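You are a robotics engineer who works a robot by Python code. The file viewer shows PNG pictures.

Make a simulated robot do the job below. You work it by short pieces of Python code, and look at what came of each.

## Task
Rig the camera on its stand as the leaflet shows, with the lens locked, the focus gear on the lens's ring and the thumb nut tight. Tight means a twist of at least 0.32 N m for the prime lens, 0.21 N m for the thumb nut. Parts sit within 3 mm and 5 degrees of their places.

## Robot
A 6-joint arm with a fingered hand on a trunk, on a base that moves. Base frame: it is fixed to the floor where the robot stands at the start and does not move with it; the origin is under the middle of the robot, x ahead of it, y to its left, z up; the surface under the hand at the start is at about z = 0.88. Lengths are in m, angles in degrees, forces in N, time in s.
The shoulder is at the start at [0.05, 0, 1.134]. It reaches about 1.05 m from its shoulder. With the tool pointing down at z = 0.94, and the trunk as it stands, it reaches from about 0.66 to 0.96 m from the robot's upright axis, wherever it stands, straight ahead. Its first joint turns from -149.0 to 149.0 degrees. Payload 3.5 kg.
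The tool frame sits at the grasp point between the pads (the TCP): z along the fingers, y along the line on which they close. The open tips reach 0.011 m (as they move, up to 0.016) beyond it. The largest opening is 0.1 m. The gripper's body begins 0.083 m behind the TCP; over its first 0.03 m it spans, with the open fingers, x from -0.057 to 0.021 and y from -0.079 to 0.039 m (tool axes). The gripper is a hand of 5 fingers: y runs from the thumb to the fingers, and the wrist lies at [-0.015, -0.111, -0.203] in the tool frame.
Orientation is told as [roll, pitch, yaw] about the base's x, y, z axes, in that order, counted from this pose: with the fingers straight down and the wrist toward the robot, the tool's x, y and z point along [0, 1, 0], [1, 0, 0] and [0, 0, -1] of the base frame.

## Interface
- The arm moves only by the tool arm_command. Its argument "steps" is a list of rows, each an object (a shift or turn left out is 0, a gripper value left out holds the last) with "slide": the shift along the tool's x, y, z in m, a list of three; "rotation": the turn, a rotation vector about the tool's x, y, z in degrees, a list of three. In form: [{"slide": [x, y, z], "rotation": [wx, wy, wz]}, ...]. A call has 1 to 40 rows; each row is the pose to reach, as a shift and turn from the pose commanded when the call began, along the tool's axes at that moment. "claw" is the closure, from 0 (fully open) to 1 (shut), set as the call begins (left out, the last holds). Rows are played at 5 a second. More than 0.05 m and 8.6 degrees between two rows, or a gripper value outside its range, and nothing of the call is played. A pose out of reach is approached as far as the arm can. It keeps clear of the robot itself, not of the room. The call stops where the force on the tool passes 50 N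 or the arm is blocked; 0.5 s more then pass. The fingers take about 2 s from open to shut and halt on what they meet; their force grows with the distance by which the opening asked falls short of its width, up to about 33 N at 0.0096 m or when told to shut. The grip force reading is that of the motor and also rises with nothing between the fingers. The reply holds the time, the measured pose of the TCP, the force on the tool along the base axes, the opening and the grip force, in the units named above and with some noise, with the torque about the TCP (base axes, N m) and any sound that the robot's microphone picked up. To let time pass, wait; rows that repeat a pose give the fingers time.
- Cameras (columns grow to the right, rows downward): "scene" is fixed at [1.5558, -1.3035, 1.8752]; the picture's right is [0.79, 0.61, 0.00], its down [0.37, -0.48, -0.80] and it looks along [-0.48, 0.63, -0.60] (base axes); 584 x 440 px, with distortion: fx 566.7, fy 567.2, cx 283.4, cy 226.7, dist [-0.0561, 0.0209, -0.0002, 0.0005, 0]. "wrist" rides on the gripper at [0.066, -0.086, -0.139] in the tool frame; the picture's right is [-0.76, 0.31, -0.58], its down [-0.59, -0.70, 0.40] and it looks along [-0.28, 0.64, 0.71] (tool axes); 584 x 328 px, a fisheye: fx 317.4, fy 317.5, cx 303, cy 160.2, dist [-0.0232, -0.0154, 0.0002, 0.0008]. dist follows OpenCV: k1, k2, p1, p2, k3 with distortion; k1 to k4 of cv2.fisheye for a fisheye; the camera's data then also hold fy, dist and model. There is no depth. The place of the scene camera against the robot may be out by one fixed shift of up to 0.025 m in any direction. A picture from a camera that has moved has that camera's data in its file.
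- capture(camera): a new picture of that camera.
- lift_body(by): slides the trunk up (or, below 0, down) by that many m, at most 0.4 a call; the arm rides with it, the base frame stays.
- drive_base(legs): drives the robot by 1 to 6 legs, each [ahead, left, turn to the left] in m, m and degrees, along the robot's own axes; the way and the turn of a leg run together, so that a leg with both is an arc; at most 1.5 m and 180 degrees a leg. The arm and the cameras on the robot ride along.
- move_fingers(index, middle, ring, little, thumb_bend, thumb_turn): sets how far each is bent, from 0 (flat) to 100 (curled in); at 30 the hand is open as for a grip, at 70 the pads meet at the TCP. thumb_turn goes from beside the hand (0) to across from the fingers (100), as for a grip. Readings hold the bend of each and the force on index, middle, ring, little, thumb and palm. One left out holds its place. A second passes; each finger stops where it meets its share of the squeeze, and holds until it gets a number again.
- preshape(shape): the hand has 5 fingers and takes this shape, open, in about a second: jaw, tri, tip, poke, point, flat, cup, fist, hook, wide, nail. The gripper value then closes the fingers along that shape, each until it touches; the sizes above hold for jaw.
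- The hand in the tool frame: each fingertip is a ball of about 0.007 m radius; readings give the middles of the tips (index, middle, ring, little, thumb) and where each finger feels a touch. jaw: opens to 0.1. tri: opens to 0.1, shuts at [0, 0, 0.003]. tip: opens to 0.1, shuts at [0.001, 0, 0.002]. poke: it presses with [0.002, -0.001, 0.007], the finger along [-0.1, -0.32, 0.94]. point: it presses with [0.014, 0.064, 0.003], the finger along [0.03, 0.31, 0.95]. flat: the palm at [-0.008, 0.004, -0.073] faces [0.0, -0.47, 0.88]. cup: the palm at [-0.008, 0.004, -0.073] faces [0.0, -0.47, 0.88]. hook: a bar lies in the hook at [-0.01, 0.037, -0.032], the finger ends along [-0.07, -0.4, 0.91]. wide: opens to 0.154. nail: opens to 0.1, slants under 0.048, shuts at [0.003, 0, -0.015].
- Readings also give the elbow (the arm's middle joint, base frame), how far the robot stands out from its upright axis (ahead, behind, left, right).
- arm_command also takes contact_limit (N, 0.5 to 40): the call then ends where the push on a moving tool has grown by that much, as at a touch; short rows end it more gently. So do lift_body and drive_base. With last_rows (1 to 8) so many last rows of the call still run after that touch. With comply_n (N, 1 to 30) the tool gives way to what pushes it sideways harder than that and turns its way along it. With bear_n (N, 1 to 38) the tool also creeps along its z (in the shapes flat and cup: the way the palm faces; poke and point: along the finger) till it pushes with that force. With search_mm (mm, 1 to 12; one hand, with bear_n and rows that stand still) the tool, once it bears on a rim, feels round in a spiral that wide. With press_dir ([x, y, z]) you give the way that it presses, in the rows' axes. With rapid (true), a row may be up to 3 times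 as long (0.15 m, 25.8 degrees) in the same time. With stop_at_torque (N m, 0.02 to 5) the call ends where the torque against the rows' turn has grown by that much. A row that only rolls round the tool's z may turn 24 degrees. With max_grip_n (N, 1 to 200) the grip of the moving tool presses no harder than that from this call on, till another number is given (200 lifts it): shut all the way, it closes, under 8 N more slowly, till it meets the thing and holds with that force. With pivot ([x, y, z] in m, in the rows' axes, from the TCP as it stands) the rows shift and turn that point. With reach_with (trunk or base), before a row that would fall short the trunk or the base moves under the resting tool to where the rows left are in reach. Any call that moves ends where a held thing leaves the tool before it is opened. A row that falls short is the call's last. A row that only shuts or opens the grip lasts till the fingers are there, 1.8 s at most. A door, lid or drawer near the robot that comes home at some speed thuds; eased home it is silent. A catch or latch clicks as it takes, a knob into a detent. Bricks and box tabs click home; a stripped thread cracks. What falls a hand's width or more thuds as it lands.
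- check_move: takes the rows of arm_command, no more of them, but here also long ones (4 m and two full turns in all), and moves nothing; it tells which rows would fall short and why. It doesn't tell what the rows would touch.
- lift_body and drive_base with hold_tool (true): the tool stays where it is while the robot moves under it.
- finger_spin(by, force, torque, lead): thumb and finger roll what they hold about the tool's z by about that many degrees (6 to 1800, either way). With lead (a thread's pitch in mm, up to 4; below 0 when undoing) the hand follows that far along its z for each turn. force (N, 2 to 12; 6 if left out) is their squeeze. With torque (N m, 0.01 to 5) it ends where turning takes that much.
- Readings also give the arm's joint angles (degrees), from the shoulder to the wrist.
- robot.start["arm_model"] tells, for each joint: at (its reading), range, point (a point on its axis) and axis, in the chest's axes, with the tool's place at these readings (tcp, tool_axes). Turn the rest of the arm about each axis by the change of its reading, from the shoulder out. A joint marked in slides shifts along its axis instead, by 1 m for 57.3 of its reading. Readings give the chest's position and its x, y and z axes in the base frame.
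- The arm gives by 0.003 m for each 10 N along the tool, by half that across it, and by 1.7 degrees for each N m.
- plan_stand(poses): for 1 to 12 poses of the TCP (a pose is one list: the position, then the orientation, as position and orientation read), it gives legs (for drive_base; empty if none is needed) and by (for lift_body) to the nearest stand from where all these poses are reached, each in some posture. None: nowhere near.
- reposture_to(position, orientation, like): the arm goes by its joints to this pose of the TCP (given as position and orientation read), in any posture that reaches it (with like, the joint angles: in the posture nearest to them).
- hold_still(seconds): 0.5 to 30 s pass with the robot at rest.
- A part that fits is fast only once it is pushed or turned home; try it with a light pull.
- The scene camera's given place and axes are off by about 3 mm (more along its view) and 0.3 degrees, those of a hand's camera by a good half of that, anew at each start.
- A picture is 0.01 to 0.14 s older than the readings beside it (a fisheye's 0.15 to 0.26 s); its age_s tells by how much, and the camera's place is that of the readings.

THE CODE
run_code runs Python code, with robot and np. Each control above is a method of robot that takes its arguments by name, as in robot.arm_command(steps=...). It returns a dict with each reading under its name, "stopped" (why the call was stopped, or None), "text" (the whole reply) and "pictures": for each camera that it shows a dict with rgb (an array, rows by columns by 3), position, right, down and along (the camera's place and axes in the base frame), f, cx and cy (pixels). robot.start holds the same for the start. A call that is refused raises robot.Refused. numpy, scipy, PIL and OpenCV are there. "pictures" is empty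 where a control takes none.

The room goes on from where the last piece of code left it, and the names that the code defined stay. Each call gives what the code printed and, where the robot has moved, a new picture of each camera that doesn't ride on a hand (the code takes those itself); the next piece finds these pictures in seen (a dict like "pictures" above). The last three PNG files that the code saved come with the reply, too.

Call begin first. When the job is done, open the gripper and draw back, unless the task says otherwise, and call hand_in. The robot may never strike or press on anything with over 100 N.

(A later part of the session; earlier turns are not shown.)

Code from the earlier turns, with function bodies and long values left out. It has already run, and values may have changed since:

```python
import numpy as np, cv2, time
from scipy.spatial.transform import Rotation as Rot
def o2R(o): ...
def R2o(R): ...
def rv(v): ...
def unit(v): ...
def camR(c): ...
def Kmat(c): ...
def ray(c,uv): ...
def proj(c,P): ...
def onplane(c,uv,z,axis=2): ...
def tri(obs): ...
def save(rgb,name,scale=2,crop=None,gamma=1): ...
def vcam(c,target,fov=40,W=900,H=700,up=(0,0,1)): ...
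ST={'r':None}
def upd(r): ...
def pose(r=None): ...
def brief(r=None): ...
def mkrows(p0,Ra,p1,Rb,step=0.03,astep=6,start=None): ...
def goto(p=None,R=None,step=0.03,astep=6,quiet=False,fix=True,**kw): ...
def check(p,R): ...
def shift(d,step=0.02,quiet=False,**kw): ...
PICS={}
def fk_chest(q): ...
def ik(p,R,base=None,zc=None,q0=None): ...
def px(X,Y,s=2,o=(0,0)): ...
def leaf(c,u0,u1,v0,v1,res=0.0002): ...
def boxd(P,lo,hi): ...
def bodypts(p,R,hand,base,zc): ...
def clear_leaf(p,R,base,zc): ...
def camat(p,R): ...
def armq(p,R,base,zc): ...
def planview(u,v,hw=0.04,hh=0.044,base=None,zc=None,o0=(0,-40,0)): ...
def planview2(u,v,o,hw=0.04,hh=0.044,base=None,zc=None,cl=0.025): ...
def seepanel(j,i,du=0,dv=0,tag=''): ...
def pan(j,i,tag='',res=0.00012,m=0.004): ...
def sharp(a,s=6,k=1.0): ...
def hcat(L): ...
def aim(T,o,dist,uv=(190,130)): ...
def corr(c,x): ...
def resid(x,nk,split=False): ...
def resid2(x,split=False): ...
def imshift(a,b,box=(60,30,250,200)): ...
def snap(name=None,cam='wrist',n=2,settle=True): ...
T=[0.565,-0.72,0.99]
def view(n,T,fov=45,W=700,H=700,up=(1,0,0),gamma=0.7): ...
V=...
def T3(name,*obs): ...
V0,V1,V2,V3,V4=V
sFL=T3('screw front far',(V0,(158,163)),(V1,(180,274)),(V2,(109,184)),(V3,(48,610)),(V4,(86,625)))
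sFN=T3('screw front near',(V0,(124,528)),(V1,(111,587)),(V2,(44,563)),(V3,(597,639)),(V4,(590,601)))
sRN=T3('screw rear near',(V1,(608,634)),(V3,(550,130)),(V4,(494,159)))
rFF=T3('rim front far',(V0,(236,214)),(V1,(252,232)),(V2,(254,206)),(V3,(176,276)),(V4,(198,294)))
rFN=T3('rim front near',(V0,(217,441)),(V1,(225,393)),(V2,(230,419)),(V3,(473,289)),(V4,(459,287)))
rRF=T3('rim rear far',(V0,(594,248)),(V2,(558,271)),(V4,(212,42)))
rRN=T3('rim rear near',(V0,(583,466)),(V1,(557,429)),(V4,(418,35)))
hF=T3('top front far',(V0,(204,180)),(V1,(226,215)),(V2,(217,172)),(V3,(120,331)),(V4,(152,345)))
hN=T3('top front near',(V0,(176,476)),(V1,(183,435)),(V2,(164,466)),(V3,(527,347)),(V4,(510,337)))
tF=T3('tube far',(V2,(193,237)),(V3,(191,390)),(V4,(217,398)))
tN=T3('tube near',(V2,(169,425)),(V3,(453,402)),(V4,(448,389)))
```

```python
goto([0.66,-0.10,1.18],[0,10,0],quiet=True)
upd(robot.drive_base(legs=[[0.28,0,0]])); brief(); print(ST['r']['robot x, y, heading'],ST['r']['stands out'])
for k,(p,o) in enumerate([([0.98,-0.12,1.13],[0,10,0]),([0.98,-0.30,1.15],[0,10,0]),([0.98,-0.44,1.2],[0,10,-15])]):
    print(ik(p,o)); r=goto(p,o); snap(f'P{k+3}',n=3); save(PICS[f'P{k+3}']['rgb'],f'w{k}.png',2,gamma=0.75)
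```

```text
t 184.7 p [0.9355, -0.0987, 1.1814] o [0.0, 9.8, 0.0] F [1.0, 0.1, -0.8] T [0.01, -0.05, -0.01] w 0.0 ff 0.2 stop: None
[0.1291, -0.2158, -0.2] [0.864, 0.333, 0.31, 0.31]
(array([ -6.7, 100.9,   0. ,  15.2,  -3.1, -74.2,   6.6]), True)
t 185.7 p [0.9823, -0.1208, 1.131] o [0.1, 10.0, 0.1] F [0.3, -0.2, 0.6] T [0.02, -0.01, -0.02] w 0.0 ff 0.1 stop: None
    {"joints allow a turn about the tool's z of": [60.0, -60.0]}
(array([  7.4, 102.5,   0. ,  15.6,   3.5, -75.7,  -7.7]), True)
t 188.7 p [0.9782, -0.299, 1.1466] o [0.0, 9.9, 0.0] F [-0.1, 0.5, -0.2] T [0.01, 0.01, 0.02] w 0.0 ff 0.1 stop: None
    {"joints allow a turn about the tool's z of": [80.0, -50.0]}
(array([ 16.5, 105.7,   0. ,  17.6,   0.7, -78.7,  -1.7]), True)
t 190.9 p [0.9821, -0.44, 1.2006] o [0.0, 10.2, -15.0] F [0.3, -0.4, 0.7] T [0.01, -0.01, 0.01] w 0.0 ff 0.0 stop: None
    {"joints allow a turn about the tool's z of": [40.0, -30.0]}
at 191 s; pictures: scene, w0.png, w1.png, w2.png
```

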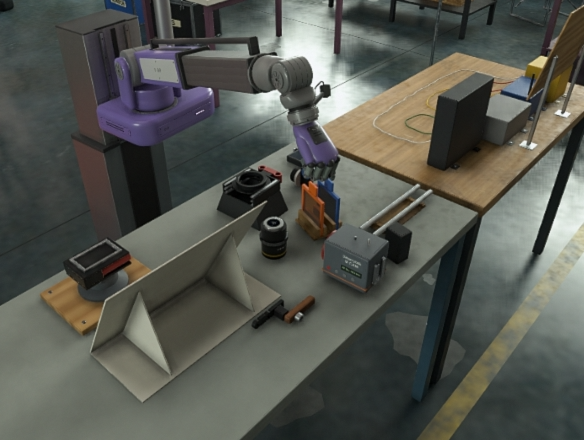

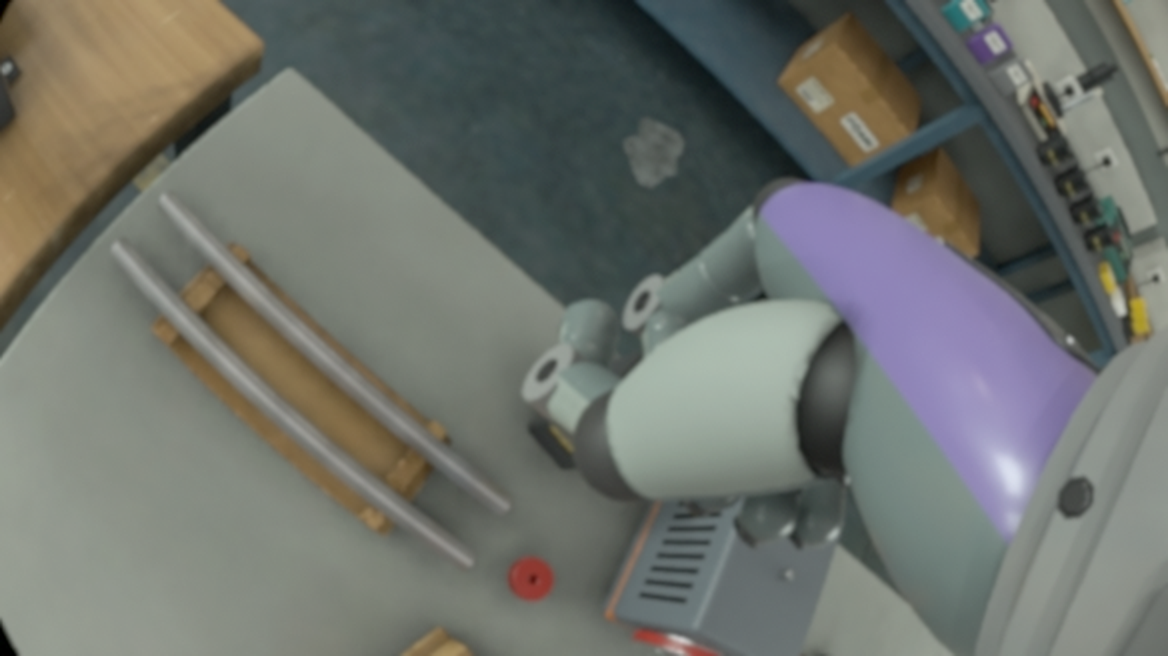

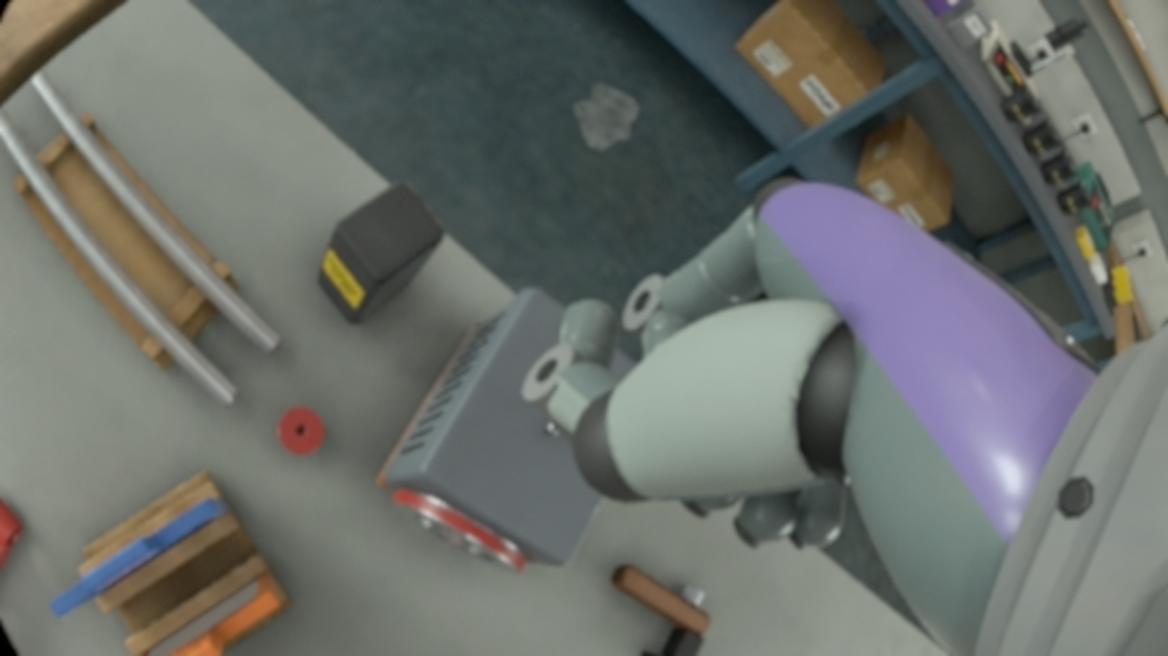

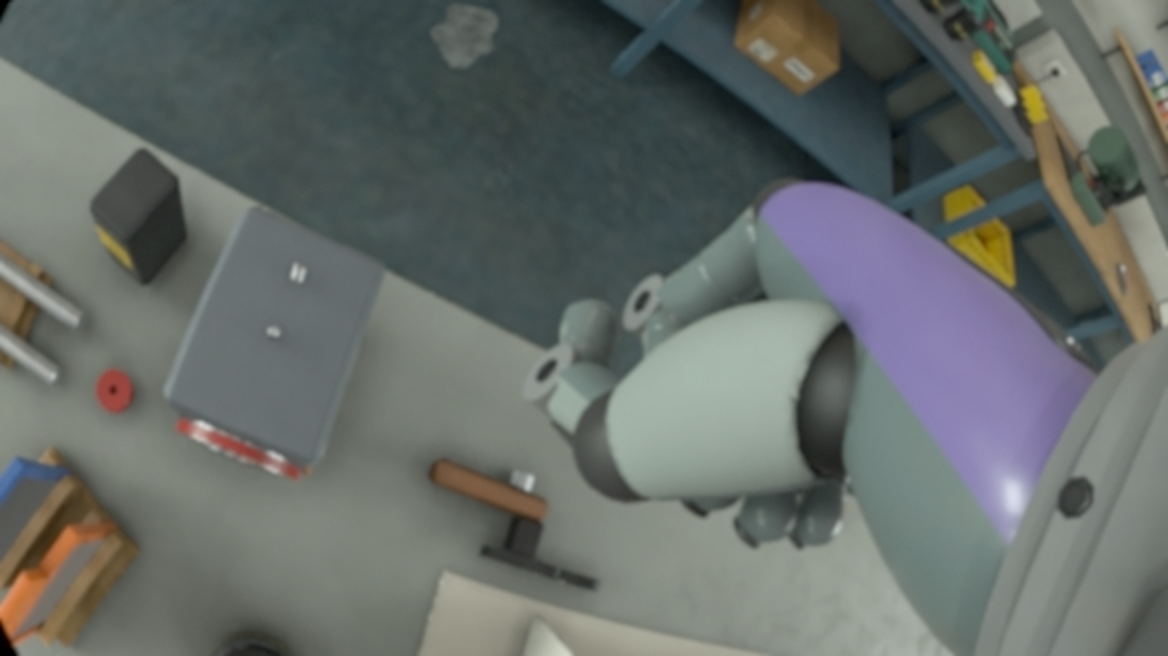

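```python
P0,P1,P2,P3,P4,P5=[PICS[f'P{k}'] for k in range(6)]
r1a=T3('rod1 +y',(P2,px(501,11)),(P3,px(116,246)))
r1b=T3('rod1 -y',(P1,px(588,143)),(P3,px(471,562)),(P4,px(230,397)),(P5,px(55,376)))
r2a=T3('rod2 +y',(P2,px(536,0)),(P3,px(165,200)),(P4,px(35,76)))
r2b=T3('rod2 -y',(P1,px(611,120)),(P3,px(507,507)),(P4,px(274,344)),(P5,px(79,323)))
nut=T3('nut',(P3,px(533,579)),(P4,px(300,430)),(P5,px(113,390)))
T3('pin',(P3,px(788,575)),(P4,px(552,429)),(P5,px(273,331)),(P0,px(677,32)))
T3('cradle',(P3,px(153,330)),(P4,px(14,183)),(P2,px(522,66)))
T3('cradle',(P3,px(385,532)),(P4,px(163,367)),(P2,px(680,212)))
def top(c,x0,x1,y0,y1,z,res=0.0005,gamma=0.7,grid=0.02):
    xs=np.arange(x1,x0,-res); ys=np.arange(y1,y0,-res); Y,X=np.meshgrid(ys,xs)
    uv=proj(c,np.c_[X.ravel(),Y.ravel(),np.full(X.size,z)]).astype(np.float32)
    a=cv2.remap(c['rgb'],uv[:,0].reshape(X.shape),uv[:,1].reshape(X.shape),cv2.INTER_CUBIC); a=(255*(a/255.)**gamma).astype(np.uint8)
    if grid:
        for x in np.arange(np.ceil(x0/grid)*grid,x1,grid):
            j=int(round((x1-x)/res)); cv2.line(a,(0,j),(8,j),(255,255,0),1); cv2.putText(a,f'{x:.2f}',(10,j+4),0,0.4,(255,255,0),1)
        for y in np.arange(np.ceil(y0/grid)*grid,y1,grid):
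            i=int(round((y1-y)/res)); cv2.line(a,(i,0),(i,8),(255,255,0),1); cv2.putText(a,f'{y:.2f}',(i-16,20),0,0.35,(255,255,0),1)
            for x in np.arange(np.ceil(x0/grid)*grid,x1,grid): cv2.circle(a,(i,int(round((x1-x)/res))),1,(0,255,255),-1)
    return a
save(top(P3,0.88,1.18,-0.32,0.16,0.905,0.0004),'w0.png',1)
save(top(P5,0.80,1.18,-0.66,-0.12,0.89,0.00045),'w1.png',1)
save(top(P1,0.48,0.96,-0.36,0.16,0.90,0.00045),'w2.png',1)
```

```text
rod1 +y [0.9855 0.1113 0.9033] [[-0.4, -0.9], [0.7, 1.2]]
rod1 -y [ 0.9592 -0.1828  0.9043] [[0.3, 0.7], [-0.3, -0.0], [0.6, -0.3], [-0.7, -0.3]]
rod2 +y [1.0254 0.1006 0.9109] [[-0.6, -3.8], [0.7, 3.0], [0.6, 2.2]]
rod2 -y [ 1.002  -0.1869  0.9039] [[0.2, -0.0], [-0.6, 0.0], [0.2, 0.7], [-0.0, -0.6]]
nut [ 0.9703 -0.2303  0.8938] [[-0.2, 0.3], [0.4, -0.3], [-0.1, -0.0]]
pin [ 1.0284 -0.3378  1.0055] [[0.1, 0.2], [0.3, -0.7], [-0.5, 0.2], [0.1, 0.3]]
cradle [0.9652 0.0624 0.8838] [[0.3, -0.1], [-0.2, 0.1], [-0.1, -0.0]]
cradle [ 0.9485 -0.1307  0.8857] [[-0.2, 0.5], [0.2, -0.8], [0.0, 0.2]]
at 191 s; pictures: w0.png, w1.png, w2.png
```

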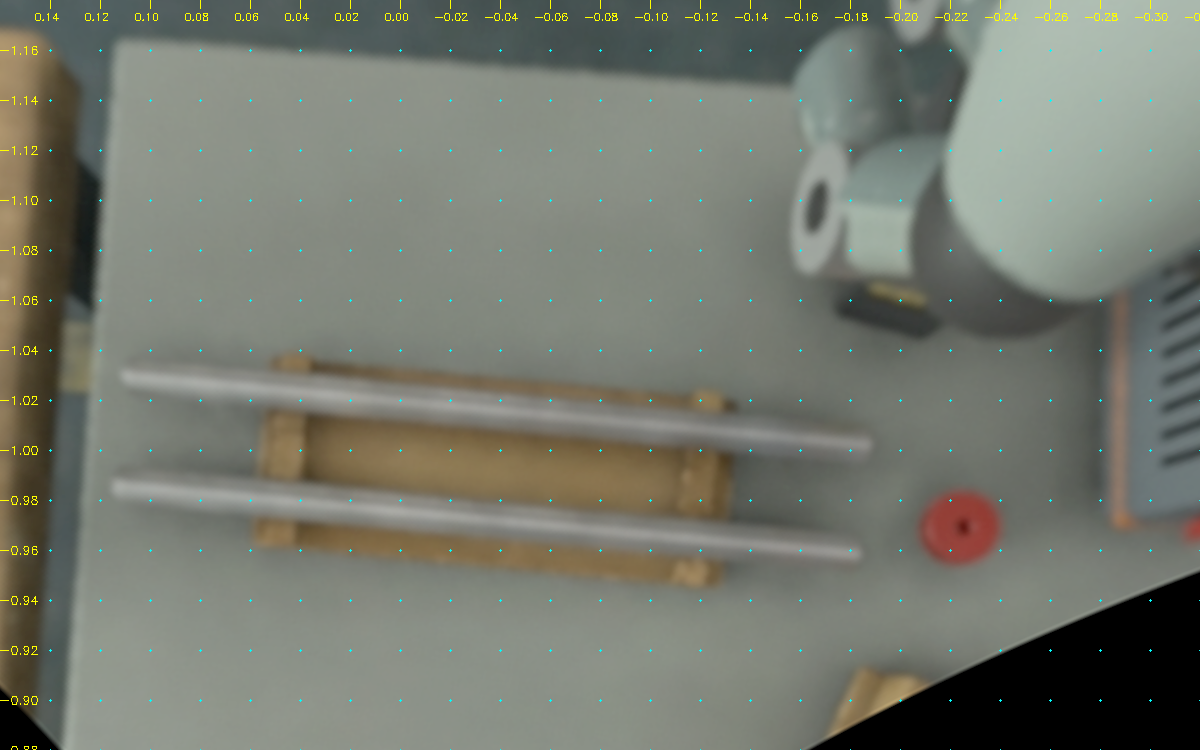

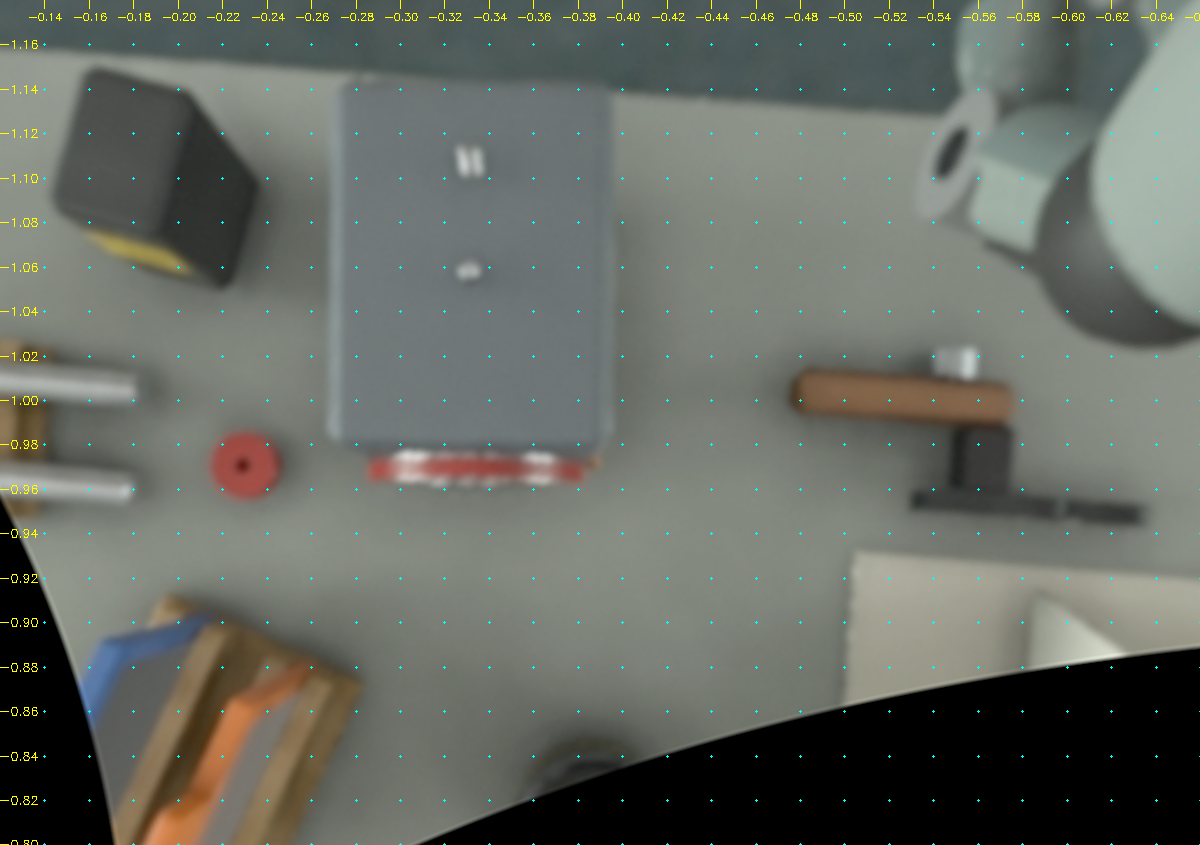

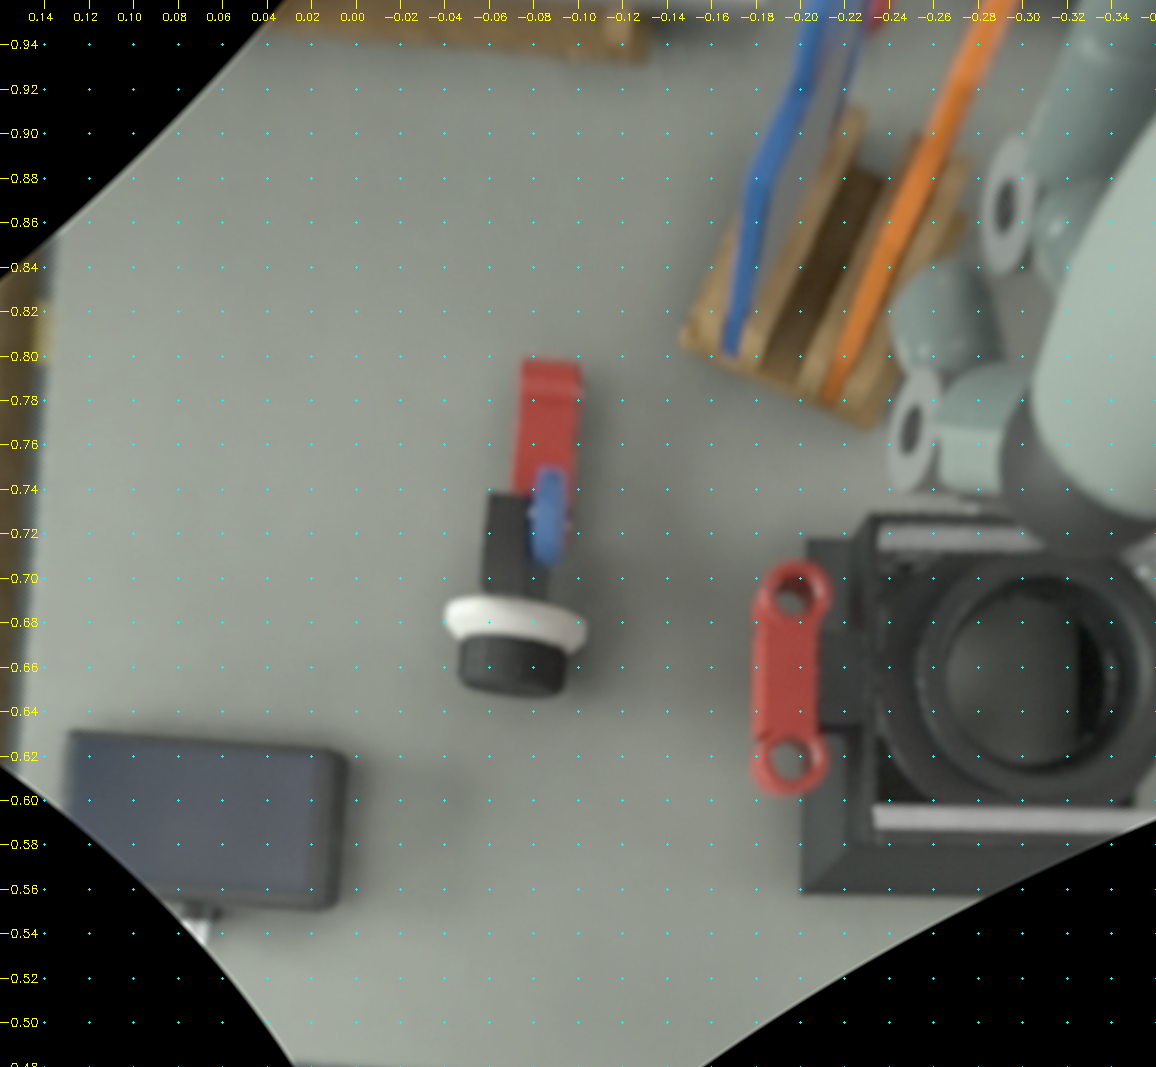

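```python
def fine(p,R,tol=0.0012,n=3,**kw):
    if np.shape(R)==(3,): R=o2R(R)
    p=np.array(p,float)
    for i in range(n):
        q,Q=pose(); e=np.linalg.norm(q-p); a=np.degrees(Rot.from_matrix(Q.T@R).magnitude())
        if e<tol and a<0.35: break
        r=goto(p,R,quiet=True,**kw)
        if r['stopped']: break
    brief()
def claw(w=None,c=None,rows=1,**kw):
    if c is None: c=1-w/0.1
    r=upd(robot.arm_command(steps=[{}]*rows,claw=float(np.clip(c,0,1)),**kw)); brief(); return r
def hand():
    r=ST['r']; print('bend',r['bend'],'ff',r['finger forces'],'tips',r['fingertips'],{k:v for k,v in r.items() if 'touch' in k})
goto([0.97,-0.30,1.2],[0,0,-5],quiet=True)
goto([0.974,-0.015,1.15],[0,0,-5.1],quiet=True)
upd(robot.preshape(shape='jaw'))
claw(0.032); hand()
print(ik([0.974,-0.015,0.904],[0,0,-5.1]))
goto([0.974,-0.015,0.97],[0,0,-5.1]); print(ST['r']['joint angles'],ST['r']['chest position'])
c=snap('R1'); save(c['rgb'],'w0.png',2,gamma=0.75)
save(top(c,0.92,1.08,-0.2,0.14,0.904,0.0003),'w1.png',1)
```

```text
t 198.9 p [0.9711, -0.0147, 1.1481] o [0.1, 0.3, -4.7] F [-0.2, -0.5, 0.3] T [-0.01, 0.01, 0.0] w 0.0297 ff 0.1 stop: None
    {'mean force': [0.16, 0.22, 0.01], "joints allow a turn about the tool's z of": [60.0, -80.0]}
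bend [60.0, 58.0, 57.0, 57.0, 59.0, 100.0] ff [0.0, 0.0, 0.0, 0.1, 0.1, 0.1] tips [[0.0064, 0.0197, 0.0039], [-0.0107, 0.0213, 0.0026], [-0.0265, 0.0231, 0.0001], [-0.0412, 0.0262, -0.0119], [-0.0005, -0.0197, 0.0015]] {}
(array([-16.3,  81.9,   0. ,  13.7, -17. , -48.2,  28.7]), True)
t 200.6 p [0.9753, -0.0153, 0.97] o [-0.1, -0.1, -5.2] F [1.3, -0.3, -0.3] T [0.02, 0.01, 0.02] w 0.0313 ff 0.0 stop: None
    {"joints allow a turn about the tool's z of": [70.0, -90.0]}
[-16.0, 87.4, 0.0, 13.3, -15.7, -53.1, 26.6] [0.1287, -0.2126, 1.207]
at 201 s; pictures: scene, w0.png, w1.png
```

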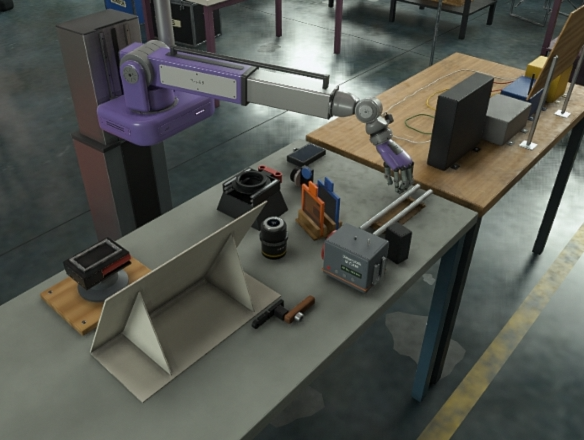

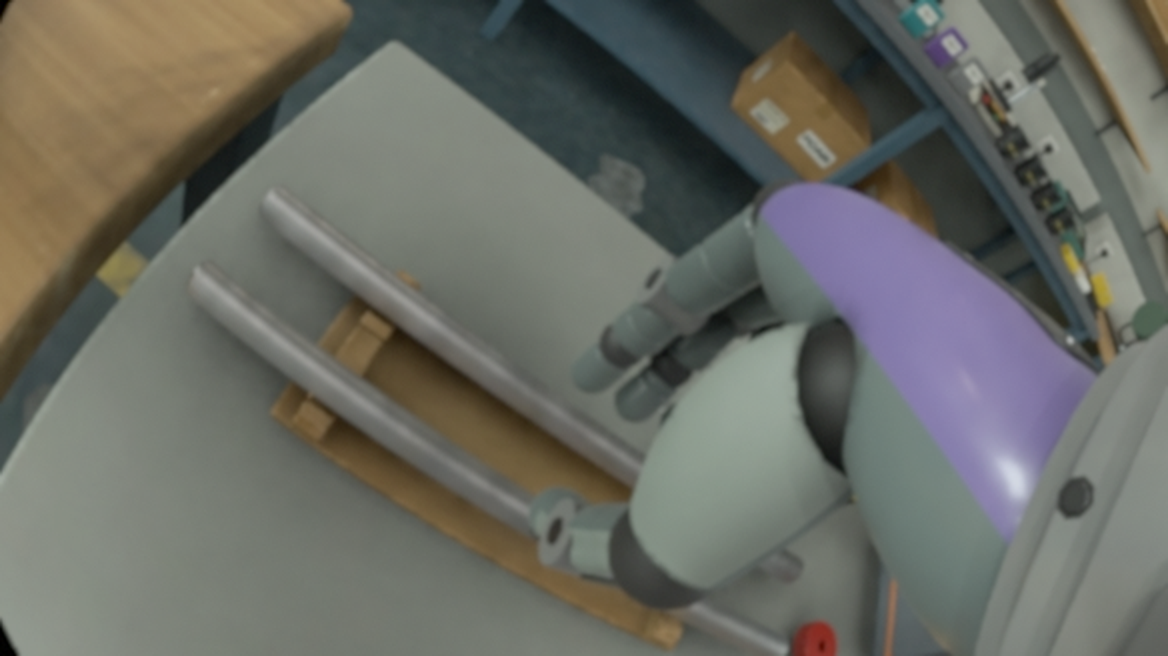

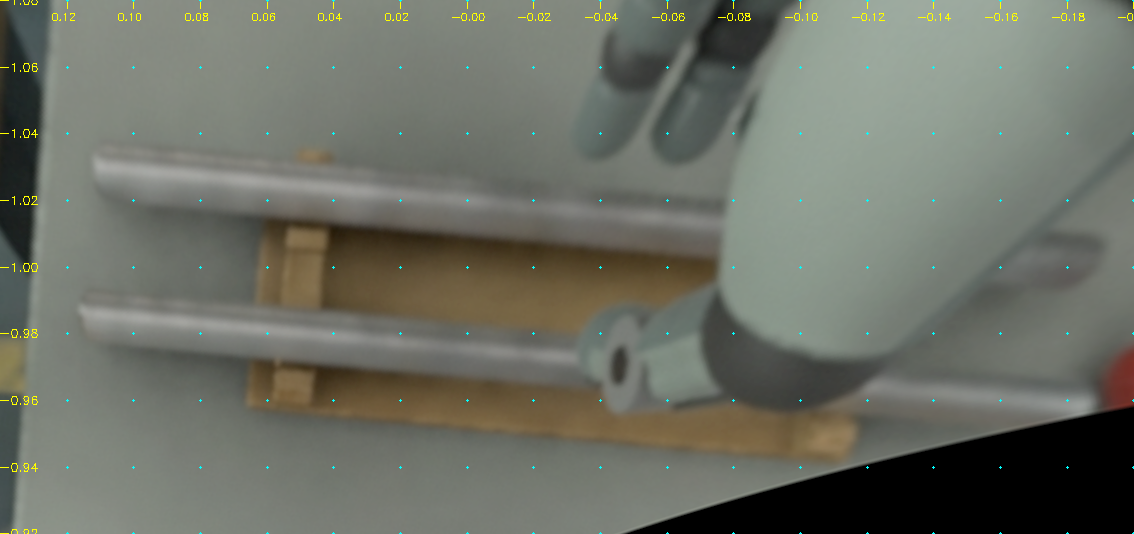

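```python
o=[0,0,-5.1]
fine([0.9732,-0.015,0.93],o,contact_limit=4)
fine([0.9732,-0.015,0.904],o,contact_limit=4)
c=snap('R1b'); save(c['rgb'],'w0.png',2,gamma=0.75)
r=claw(c=1,rows=3,max_grip_n=25); hand(); print(r['text'])
c=snap('R1c'); save(c['rgb'],'w1.png',2,gamma=0.75)
```

```text
t 204.3 p [0.9726, -0.0138, 0.9299] o [-0.3, 0.0, -5.3] F [-0.3, -0.1, 0.1] T [0.02, -0.02, -0.03] w 0.0313 ff 0.0 stop: None
    {"joints allow a turn about the tool's z of": [70.0, -90.0]}
t 206.9 p [0.9735, -0.0132, 0.9048] o [-0.1, -0.2, -5.2] F [1.3, -0.3, -0.1] T [0.01, 0.02, 0.02] w 0.0313 ff 0.2 stop: None
    {"joints allow a turn about the tool's z of": [70.0, -90.0]}
t 209.3 p [0.9738, -0.0133, 0.9045] o [0.0, 0.0, -4.9] F [0.8, 0.7, 1.8] T [0.03, 0.01, 0.13] w 0.0088 ff 25.1 stop: None
    {'mean force': [0.06, 0.15, 0.16], 'touch': [[0.0037, 0.0085, 0.0033], [-0.0104, 0.0071, 0.0028], [-0.0279, 0.0057, 0.0015], None, [0.0009, -0.0073, 0.0016]], "joints allow a turn about the tool's z of": [70.0, -90.0]}
bend [66.0, 67.0, 68.0, 69.0, 66.0, 100.0] ff [14.2, 6.5, 3.7, 0.0, 24.1, 0.0] tips [[0.0043, 0.0118, 0.0031], [-0.0102, 0.0116, 0.0037], [-0.0275, 0.01, -0.0001], [-0.0425, 0.0098, -0.0105], [0.0014, -0.0121, 0.0021]] {'touch': [[0.0037, 0.0085, 0.0033], [-0.0104, 0.0071, 0.0028], [-0.0279, 0.0057, 0.0015], None, [0.0009, -0.0073, 0.0016]]}
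t: 209.3
position: [0.9738, -0.0133, 0.9045]
orientation: [0.0, 0.0, -4.9]
contact_force: [0.8, 0.7, 1.8]
mean force: [0.06, 0.15, 0.16]
torque: [0.03, 0.01, 0.13]
gripper_width: 0.0088
finger_force: 25.1
shape: jaw
bend: [66.0, 67.0, 68.0, 69.0, 66.0, 100.0]
finger forces: [14.2, 6.5, 3.7, 0.0, 24.1, 0.0]
fingertips: [[0.0043, 0.0118, 0.0031], [-0.0102, 0.0116, 0.0037], [-0.0275, 0.01, -0.0001], [-0.0425, 0.0098, -0.0105], [0.0014, -0.0121, 0.0021]]
touch: [[0.0037, 0.0085, 0.0033], [-0.0104, 0.0071, 0.0028], [-0.0279, 0.0057, 0.0015], -, [0.0009, -0.0073, 0.0016]]
joint angles: [-16.0, 82.1, 0.0, 13.5, -16.5, -48.0, 28.0]
elbow: [0.7621, -0.0455, 1.1231]
joints allow a turn about the tool's z of: [70.0, -90.0]
trunk travel left (down, up): [-0.702, 0.008]
robot x, y, heading: [0.1288, -0.2158, -0.2]
stands out: [0.894, 0.333, 0.31, 0.31]
chest position: [0.1284, -0.2126, 1.207]
chest axes: [[1.0, -0.0031, -0.0009], [0.0031, 1.0, -0.0012], [0.0009, 0.0012, 1.0]]
at 210 s; pictures: scene, w0.png, w1.png
```

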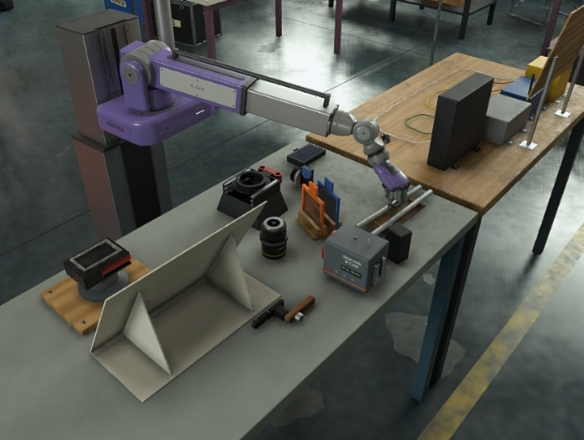

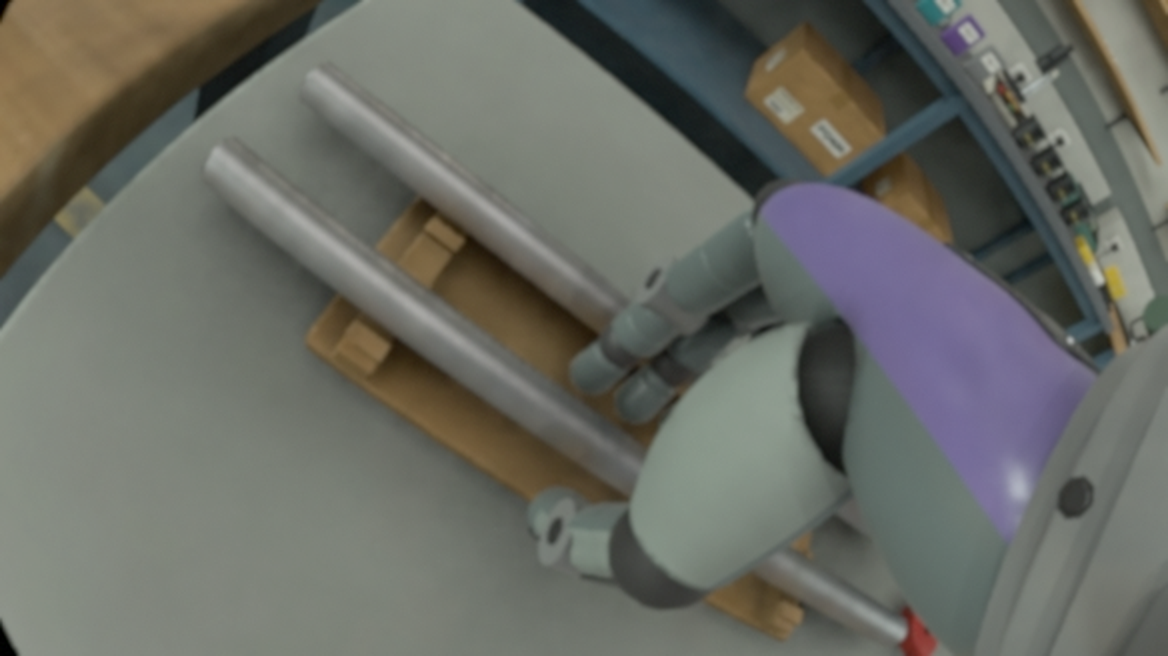

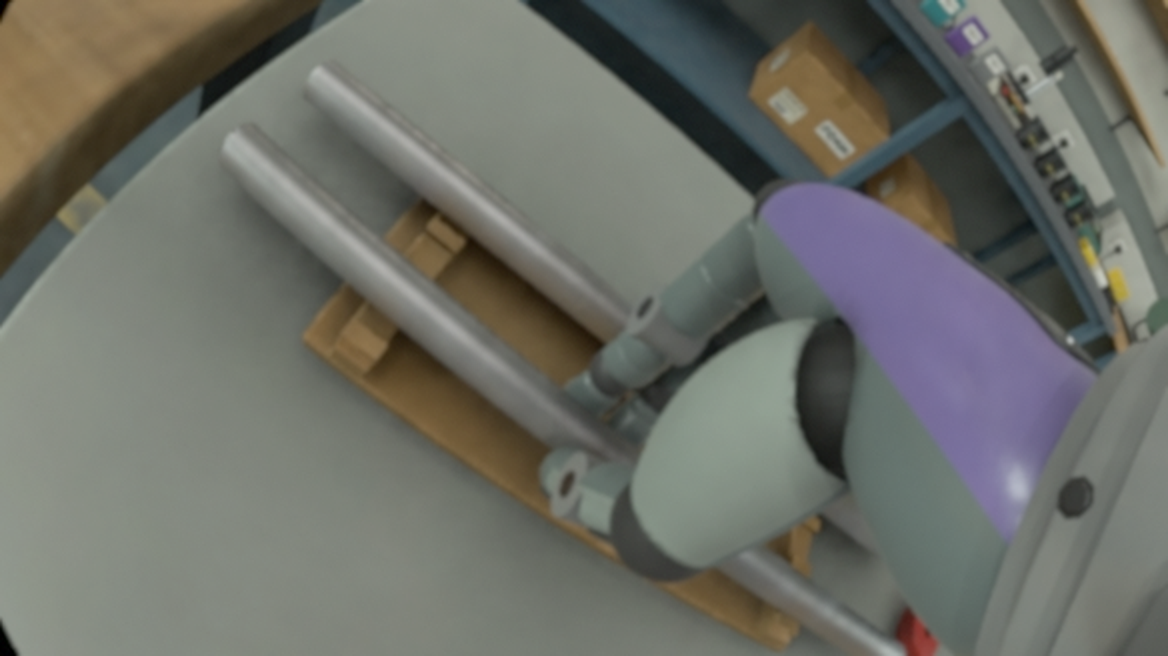

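```python
shift([0,0,0.012],step=0.004,contact_limit=8)
claw(c=1,rows=3,max_grip_n=200); hand()
shift([0,0,0.15],step=0.015)
r=upd(robot.hold_still(seconds=1)); brief(); hand()
c=snap('R1d'); save(c['rgb'],'w1.png',2,gamma=0.75)
```

```text
t 211.2 p [0.9728, -0.014, 0.9134] o [0.0, 0.0, -5.0] F [0.4, -0.3, -0.4] T [0.04, 0.01, 0.0] w 0.0076 ff 24.6 stop: None
    {'touch': [[0.006, 0.0082, 0.0029], [-0.0103, 0.0061, 0.0029], [-0.0253, 0.0046, 0.0013], None, [0.0013, -0.0071, 0.0016]], "joints allow a turn about the tool's z of": [70.0, -90.0]}
t 211.8 p [0.9728, -0.0141, 0.9134] o [0.0, 0.0, -5.0] F [-0.1, 0.5, -0.8] T [0.03, 0.0, 0.0] w 0.0091 ff 32.8 stop: None
    {'mean force': [-0.02, 0.25, -0.76], 'touch': [[0.0052, 0.0106, 0.0022], [-0.0085, 0.0068, 0.0027], [-0.0275, 0.0034, -0.0002], None, [0.0009, -0.0061, 0.0031]], "joints allow a turn about the tool's z of": [70.0, -90.0]}
bend [66.0, 67.0, 70.0, 69.0, 66.0, 100.0] ff [17.6, 9.4, 3.0, 0.0, 29.9, 0.1] tips [[0.0043, 0.0137, 0.003], [-0.0098, 0.0109, 0.0032], [-0.0283, 0.0078, 0.0007], [-0.0425, 0.0098, -0.0105], [0.0026, -0.01, 0.0019]] {'touch': [[0.0052, 0.0106, 0.0022], [-0.0085, 0.0068, 0.0027], [-0.0275, 0.0034, -0.0002], None, [0.0009, -0.0061, 0.0031]]}
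t 214.3 p [0.9715, -0.0143, 1.0665] o [0.0, 0.0, -5.0] F [-0.9, -0.2, -1.3] T [0.0, -0.01, -0.01] w 0.0082 ff 33.1 stop: None
    {'touch': [[0.0051, 0.0103, 0.0041], [-0.0093, 0.0073, 0.0026], [-0.0256, 0.0057, 0.0007], None, [0.0005, -0.0053, 0.0018]], "joints allow a turn about the tool's z of": [70.0, -90.0]}
t 215.3 p [0.9706, -0.0141, 1.066] o [0.0, 0.0, -5.0] F [0.1, 0.1, -1.2] T [0.01, -0.01, 0.0] w 0.0081 ff 33.5 stop: None
    {'mean force': [0.07, -0.05, -0.92], 'touch': [[0.0052, 0.0089, 0.003], [-0.009, 0.0069, 0.0026], [-0.0264, 0.0055, -0.0002], None, [0.0006, -0.0063, 0.0022]]}
bend [65.0, 67.0, 69.0, 69.0, 66.0, 100.0] ff [16.8, 10.0, 3.3, 0.0, 30.2, 0.1] tips [[0.0055, 0.0131, 0.0021], [-0.0093, 0.0118, 0.0028], [-0.028, 0.0101, 0.0006], [-0.0425, 0.0098, -0.0105], [0.0011, -0.0113, 0.0023]] {'touch': [[0.0052, 0.0089, 0.003], [-0.009, 0.0069, 0.0026], [-0.0264, 0.0055, -0.0002], None, [0.0006, -0.0063, 0.0022]]}
at 216 s; pictures: scene, w1.png
```

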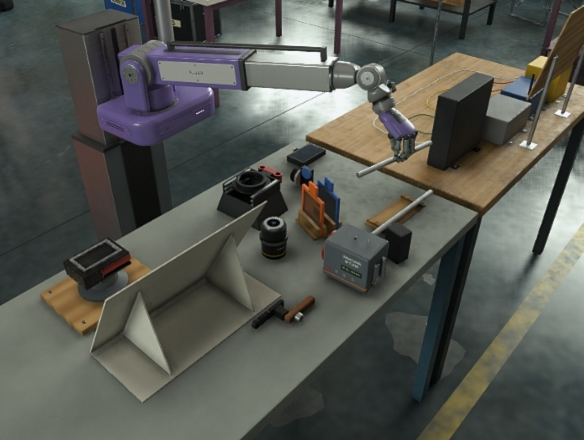

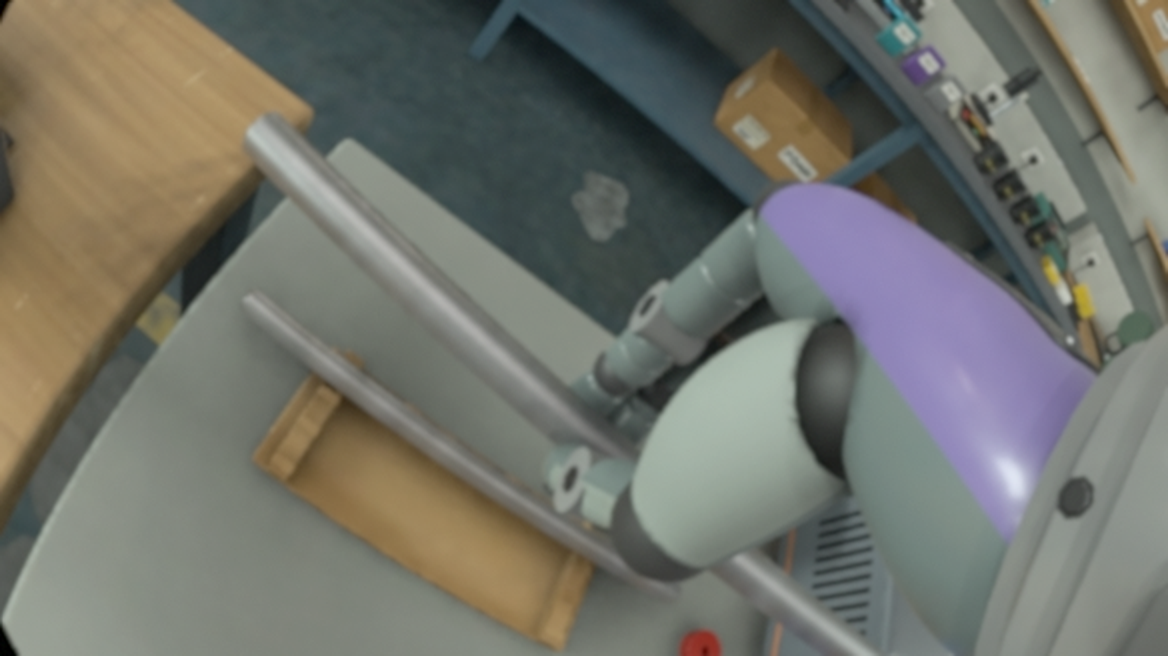

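```python
goto([0.92,-0.12,1.15],[0,0,-5],step=0.02,quiet=True)
upd(robot.drive_base(legs=[[-0.33,0,0],[0,-0.38,0]])); brief(); print(ST['r']['robot x, y, heading'])
goto([0.50,-0.50,1.13],[0,0,-5],step=0.02)
c=snap('R1e',n=4); save(c['rgb'],'w1.png',2,gamma=0.75)
sc=snap('R1es',cam='scene',n=6,settle=False); save(sc['rgb'],'w2.png',5,(20,110,240,340),gamma=0.75)
```

```text
t 222.2 p [0.5866, -0.5062, 1.1503] o [0.0, 0.1, -5.4] F [-1.0, 0.4, -0.9] T [0.02, 0.0, -0.01] w 0.0082 ff 32.5 stop: None
    {'touch': [[0.007, 0.0086, 0.0029], [-0.0111, 0.0078, 0.0027], [-0.0269, 0.0041, 0.0024], None, [0.0, -0.0068, 0.0008]]}
[-0.2137, -0.5923, -0.9]
t 223.7 p [0.5002, -0.4989, 1.1307] o [0.0, -0.2, -5.1] F [-0.2, -0.1, -1.4] T [-0.02, 0.02, 0.0] w 0.0087 ff 32.6 stop: None
    {'touch': [[0.0056, 0.0092, 0.0033], [-0.0115, 0.0062, 0.0029], [-0.0265, 0.0039, 0.0009], None, [-0.0001, -0.0077, 0.0026]], "joints allow a turn about the tool's z of": [90.0, -70.0]}
at 224 s; pictures: scene, w1.png, w2.png
```

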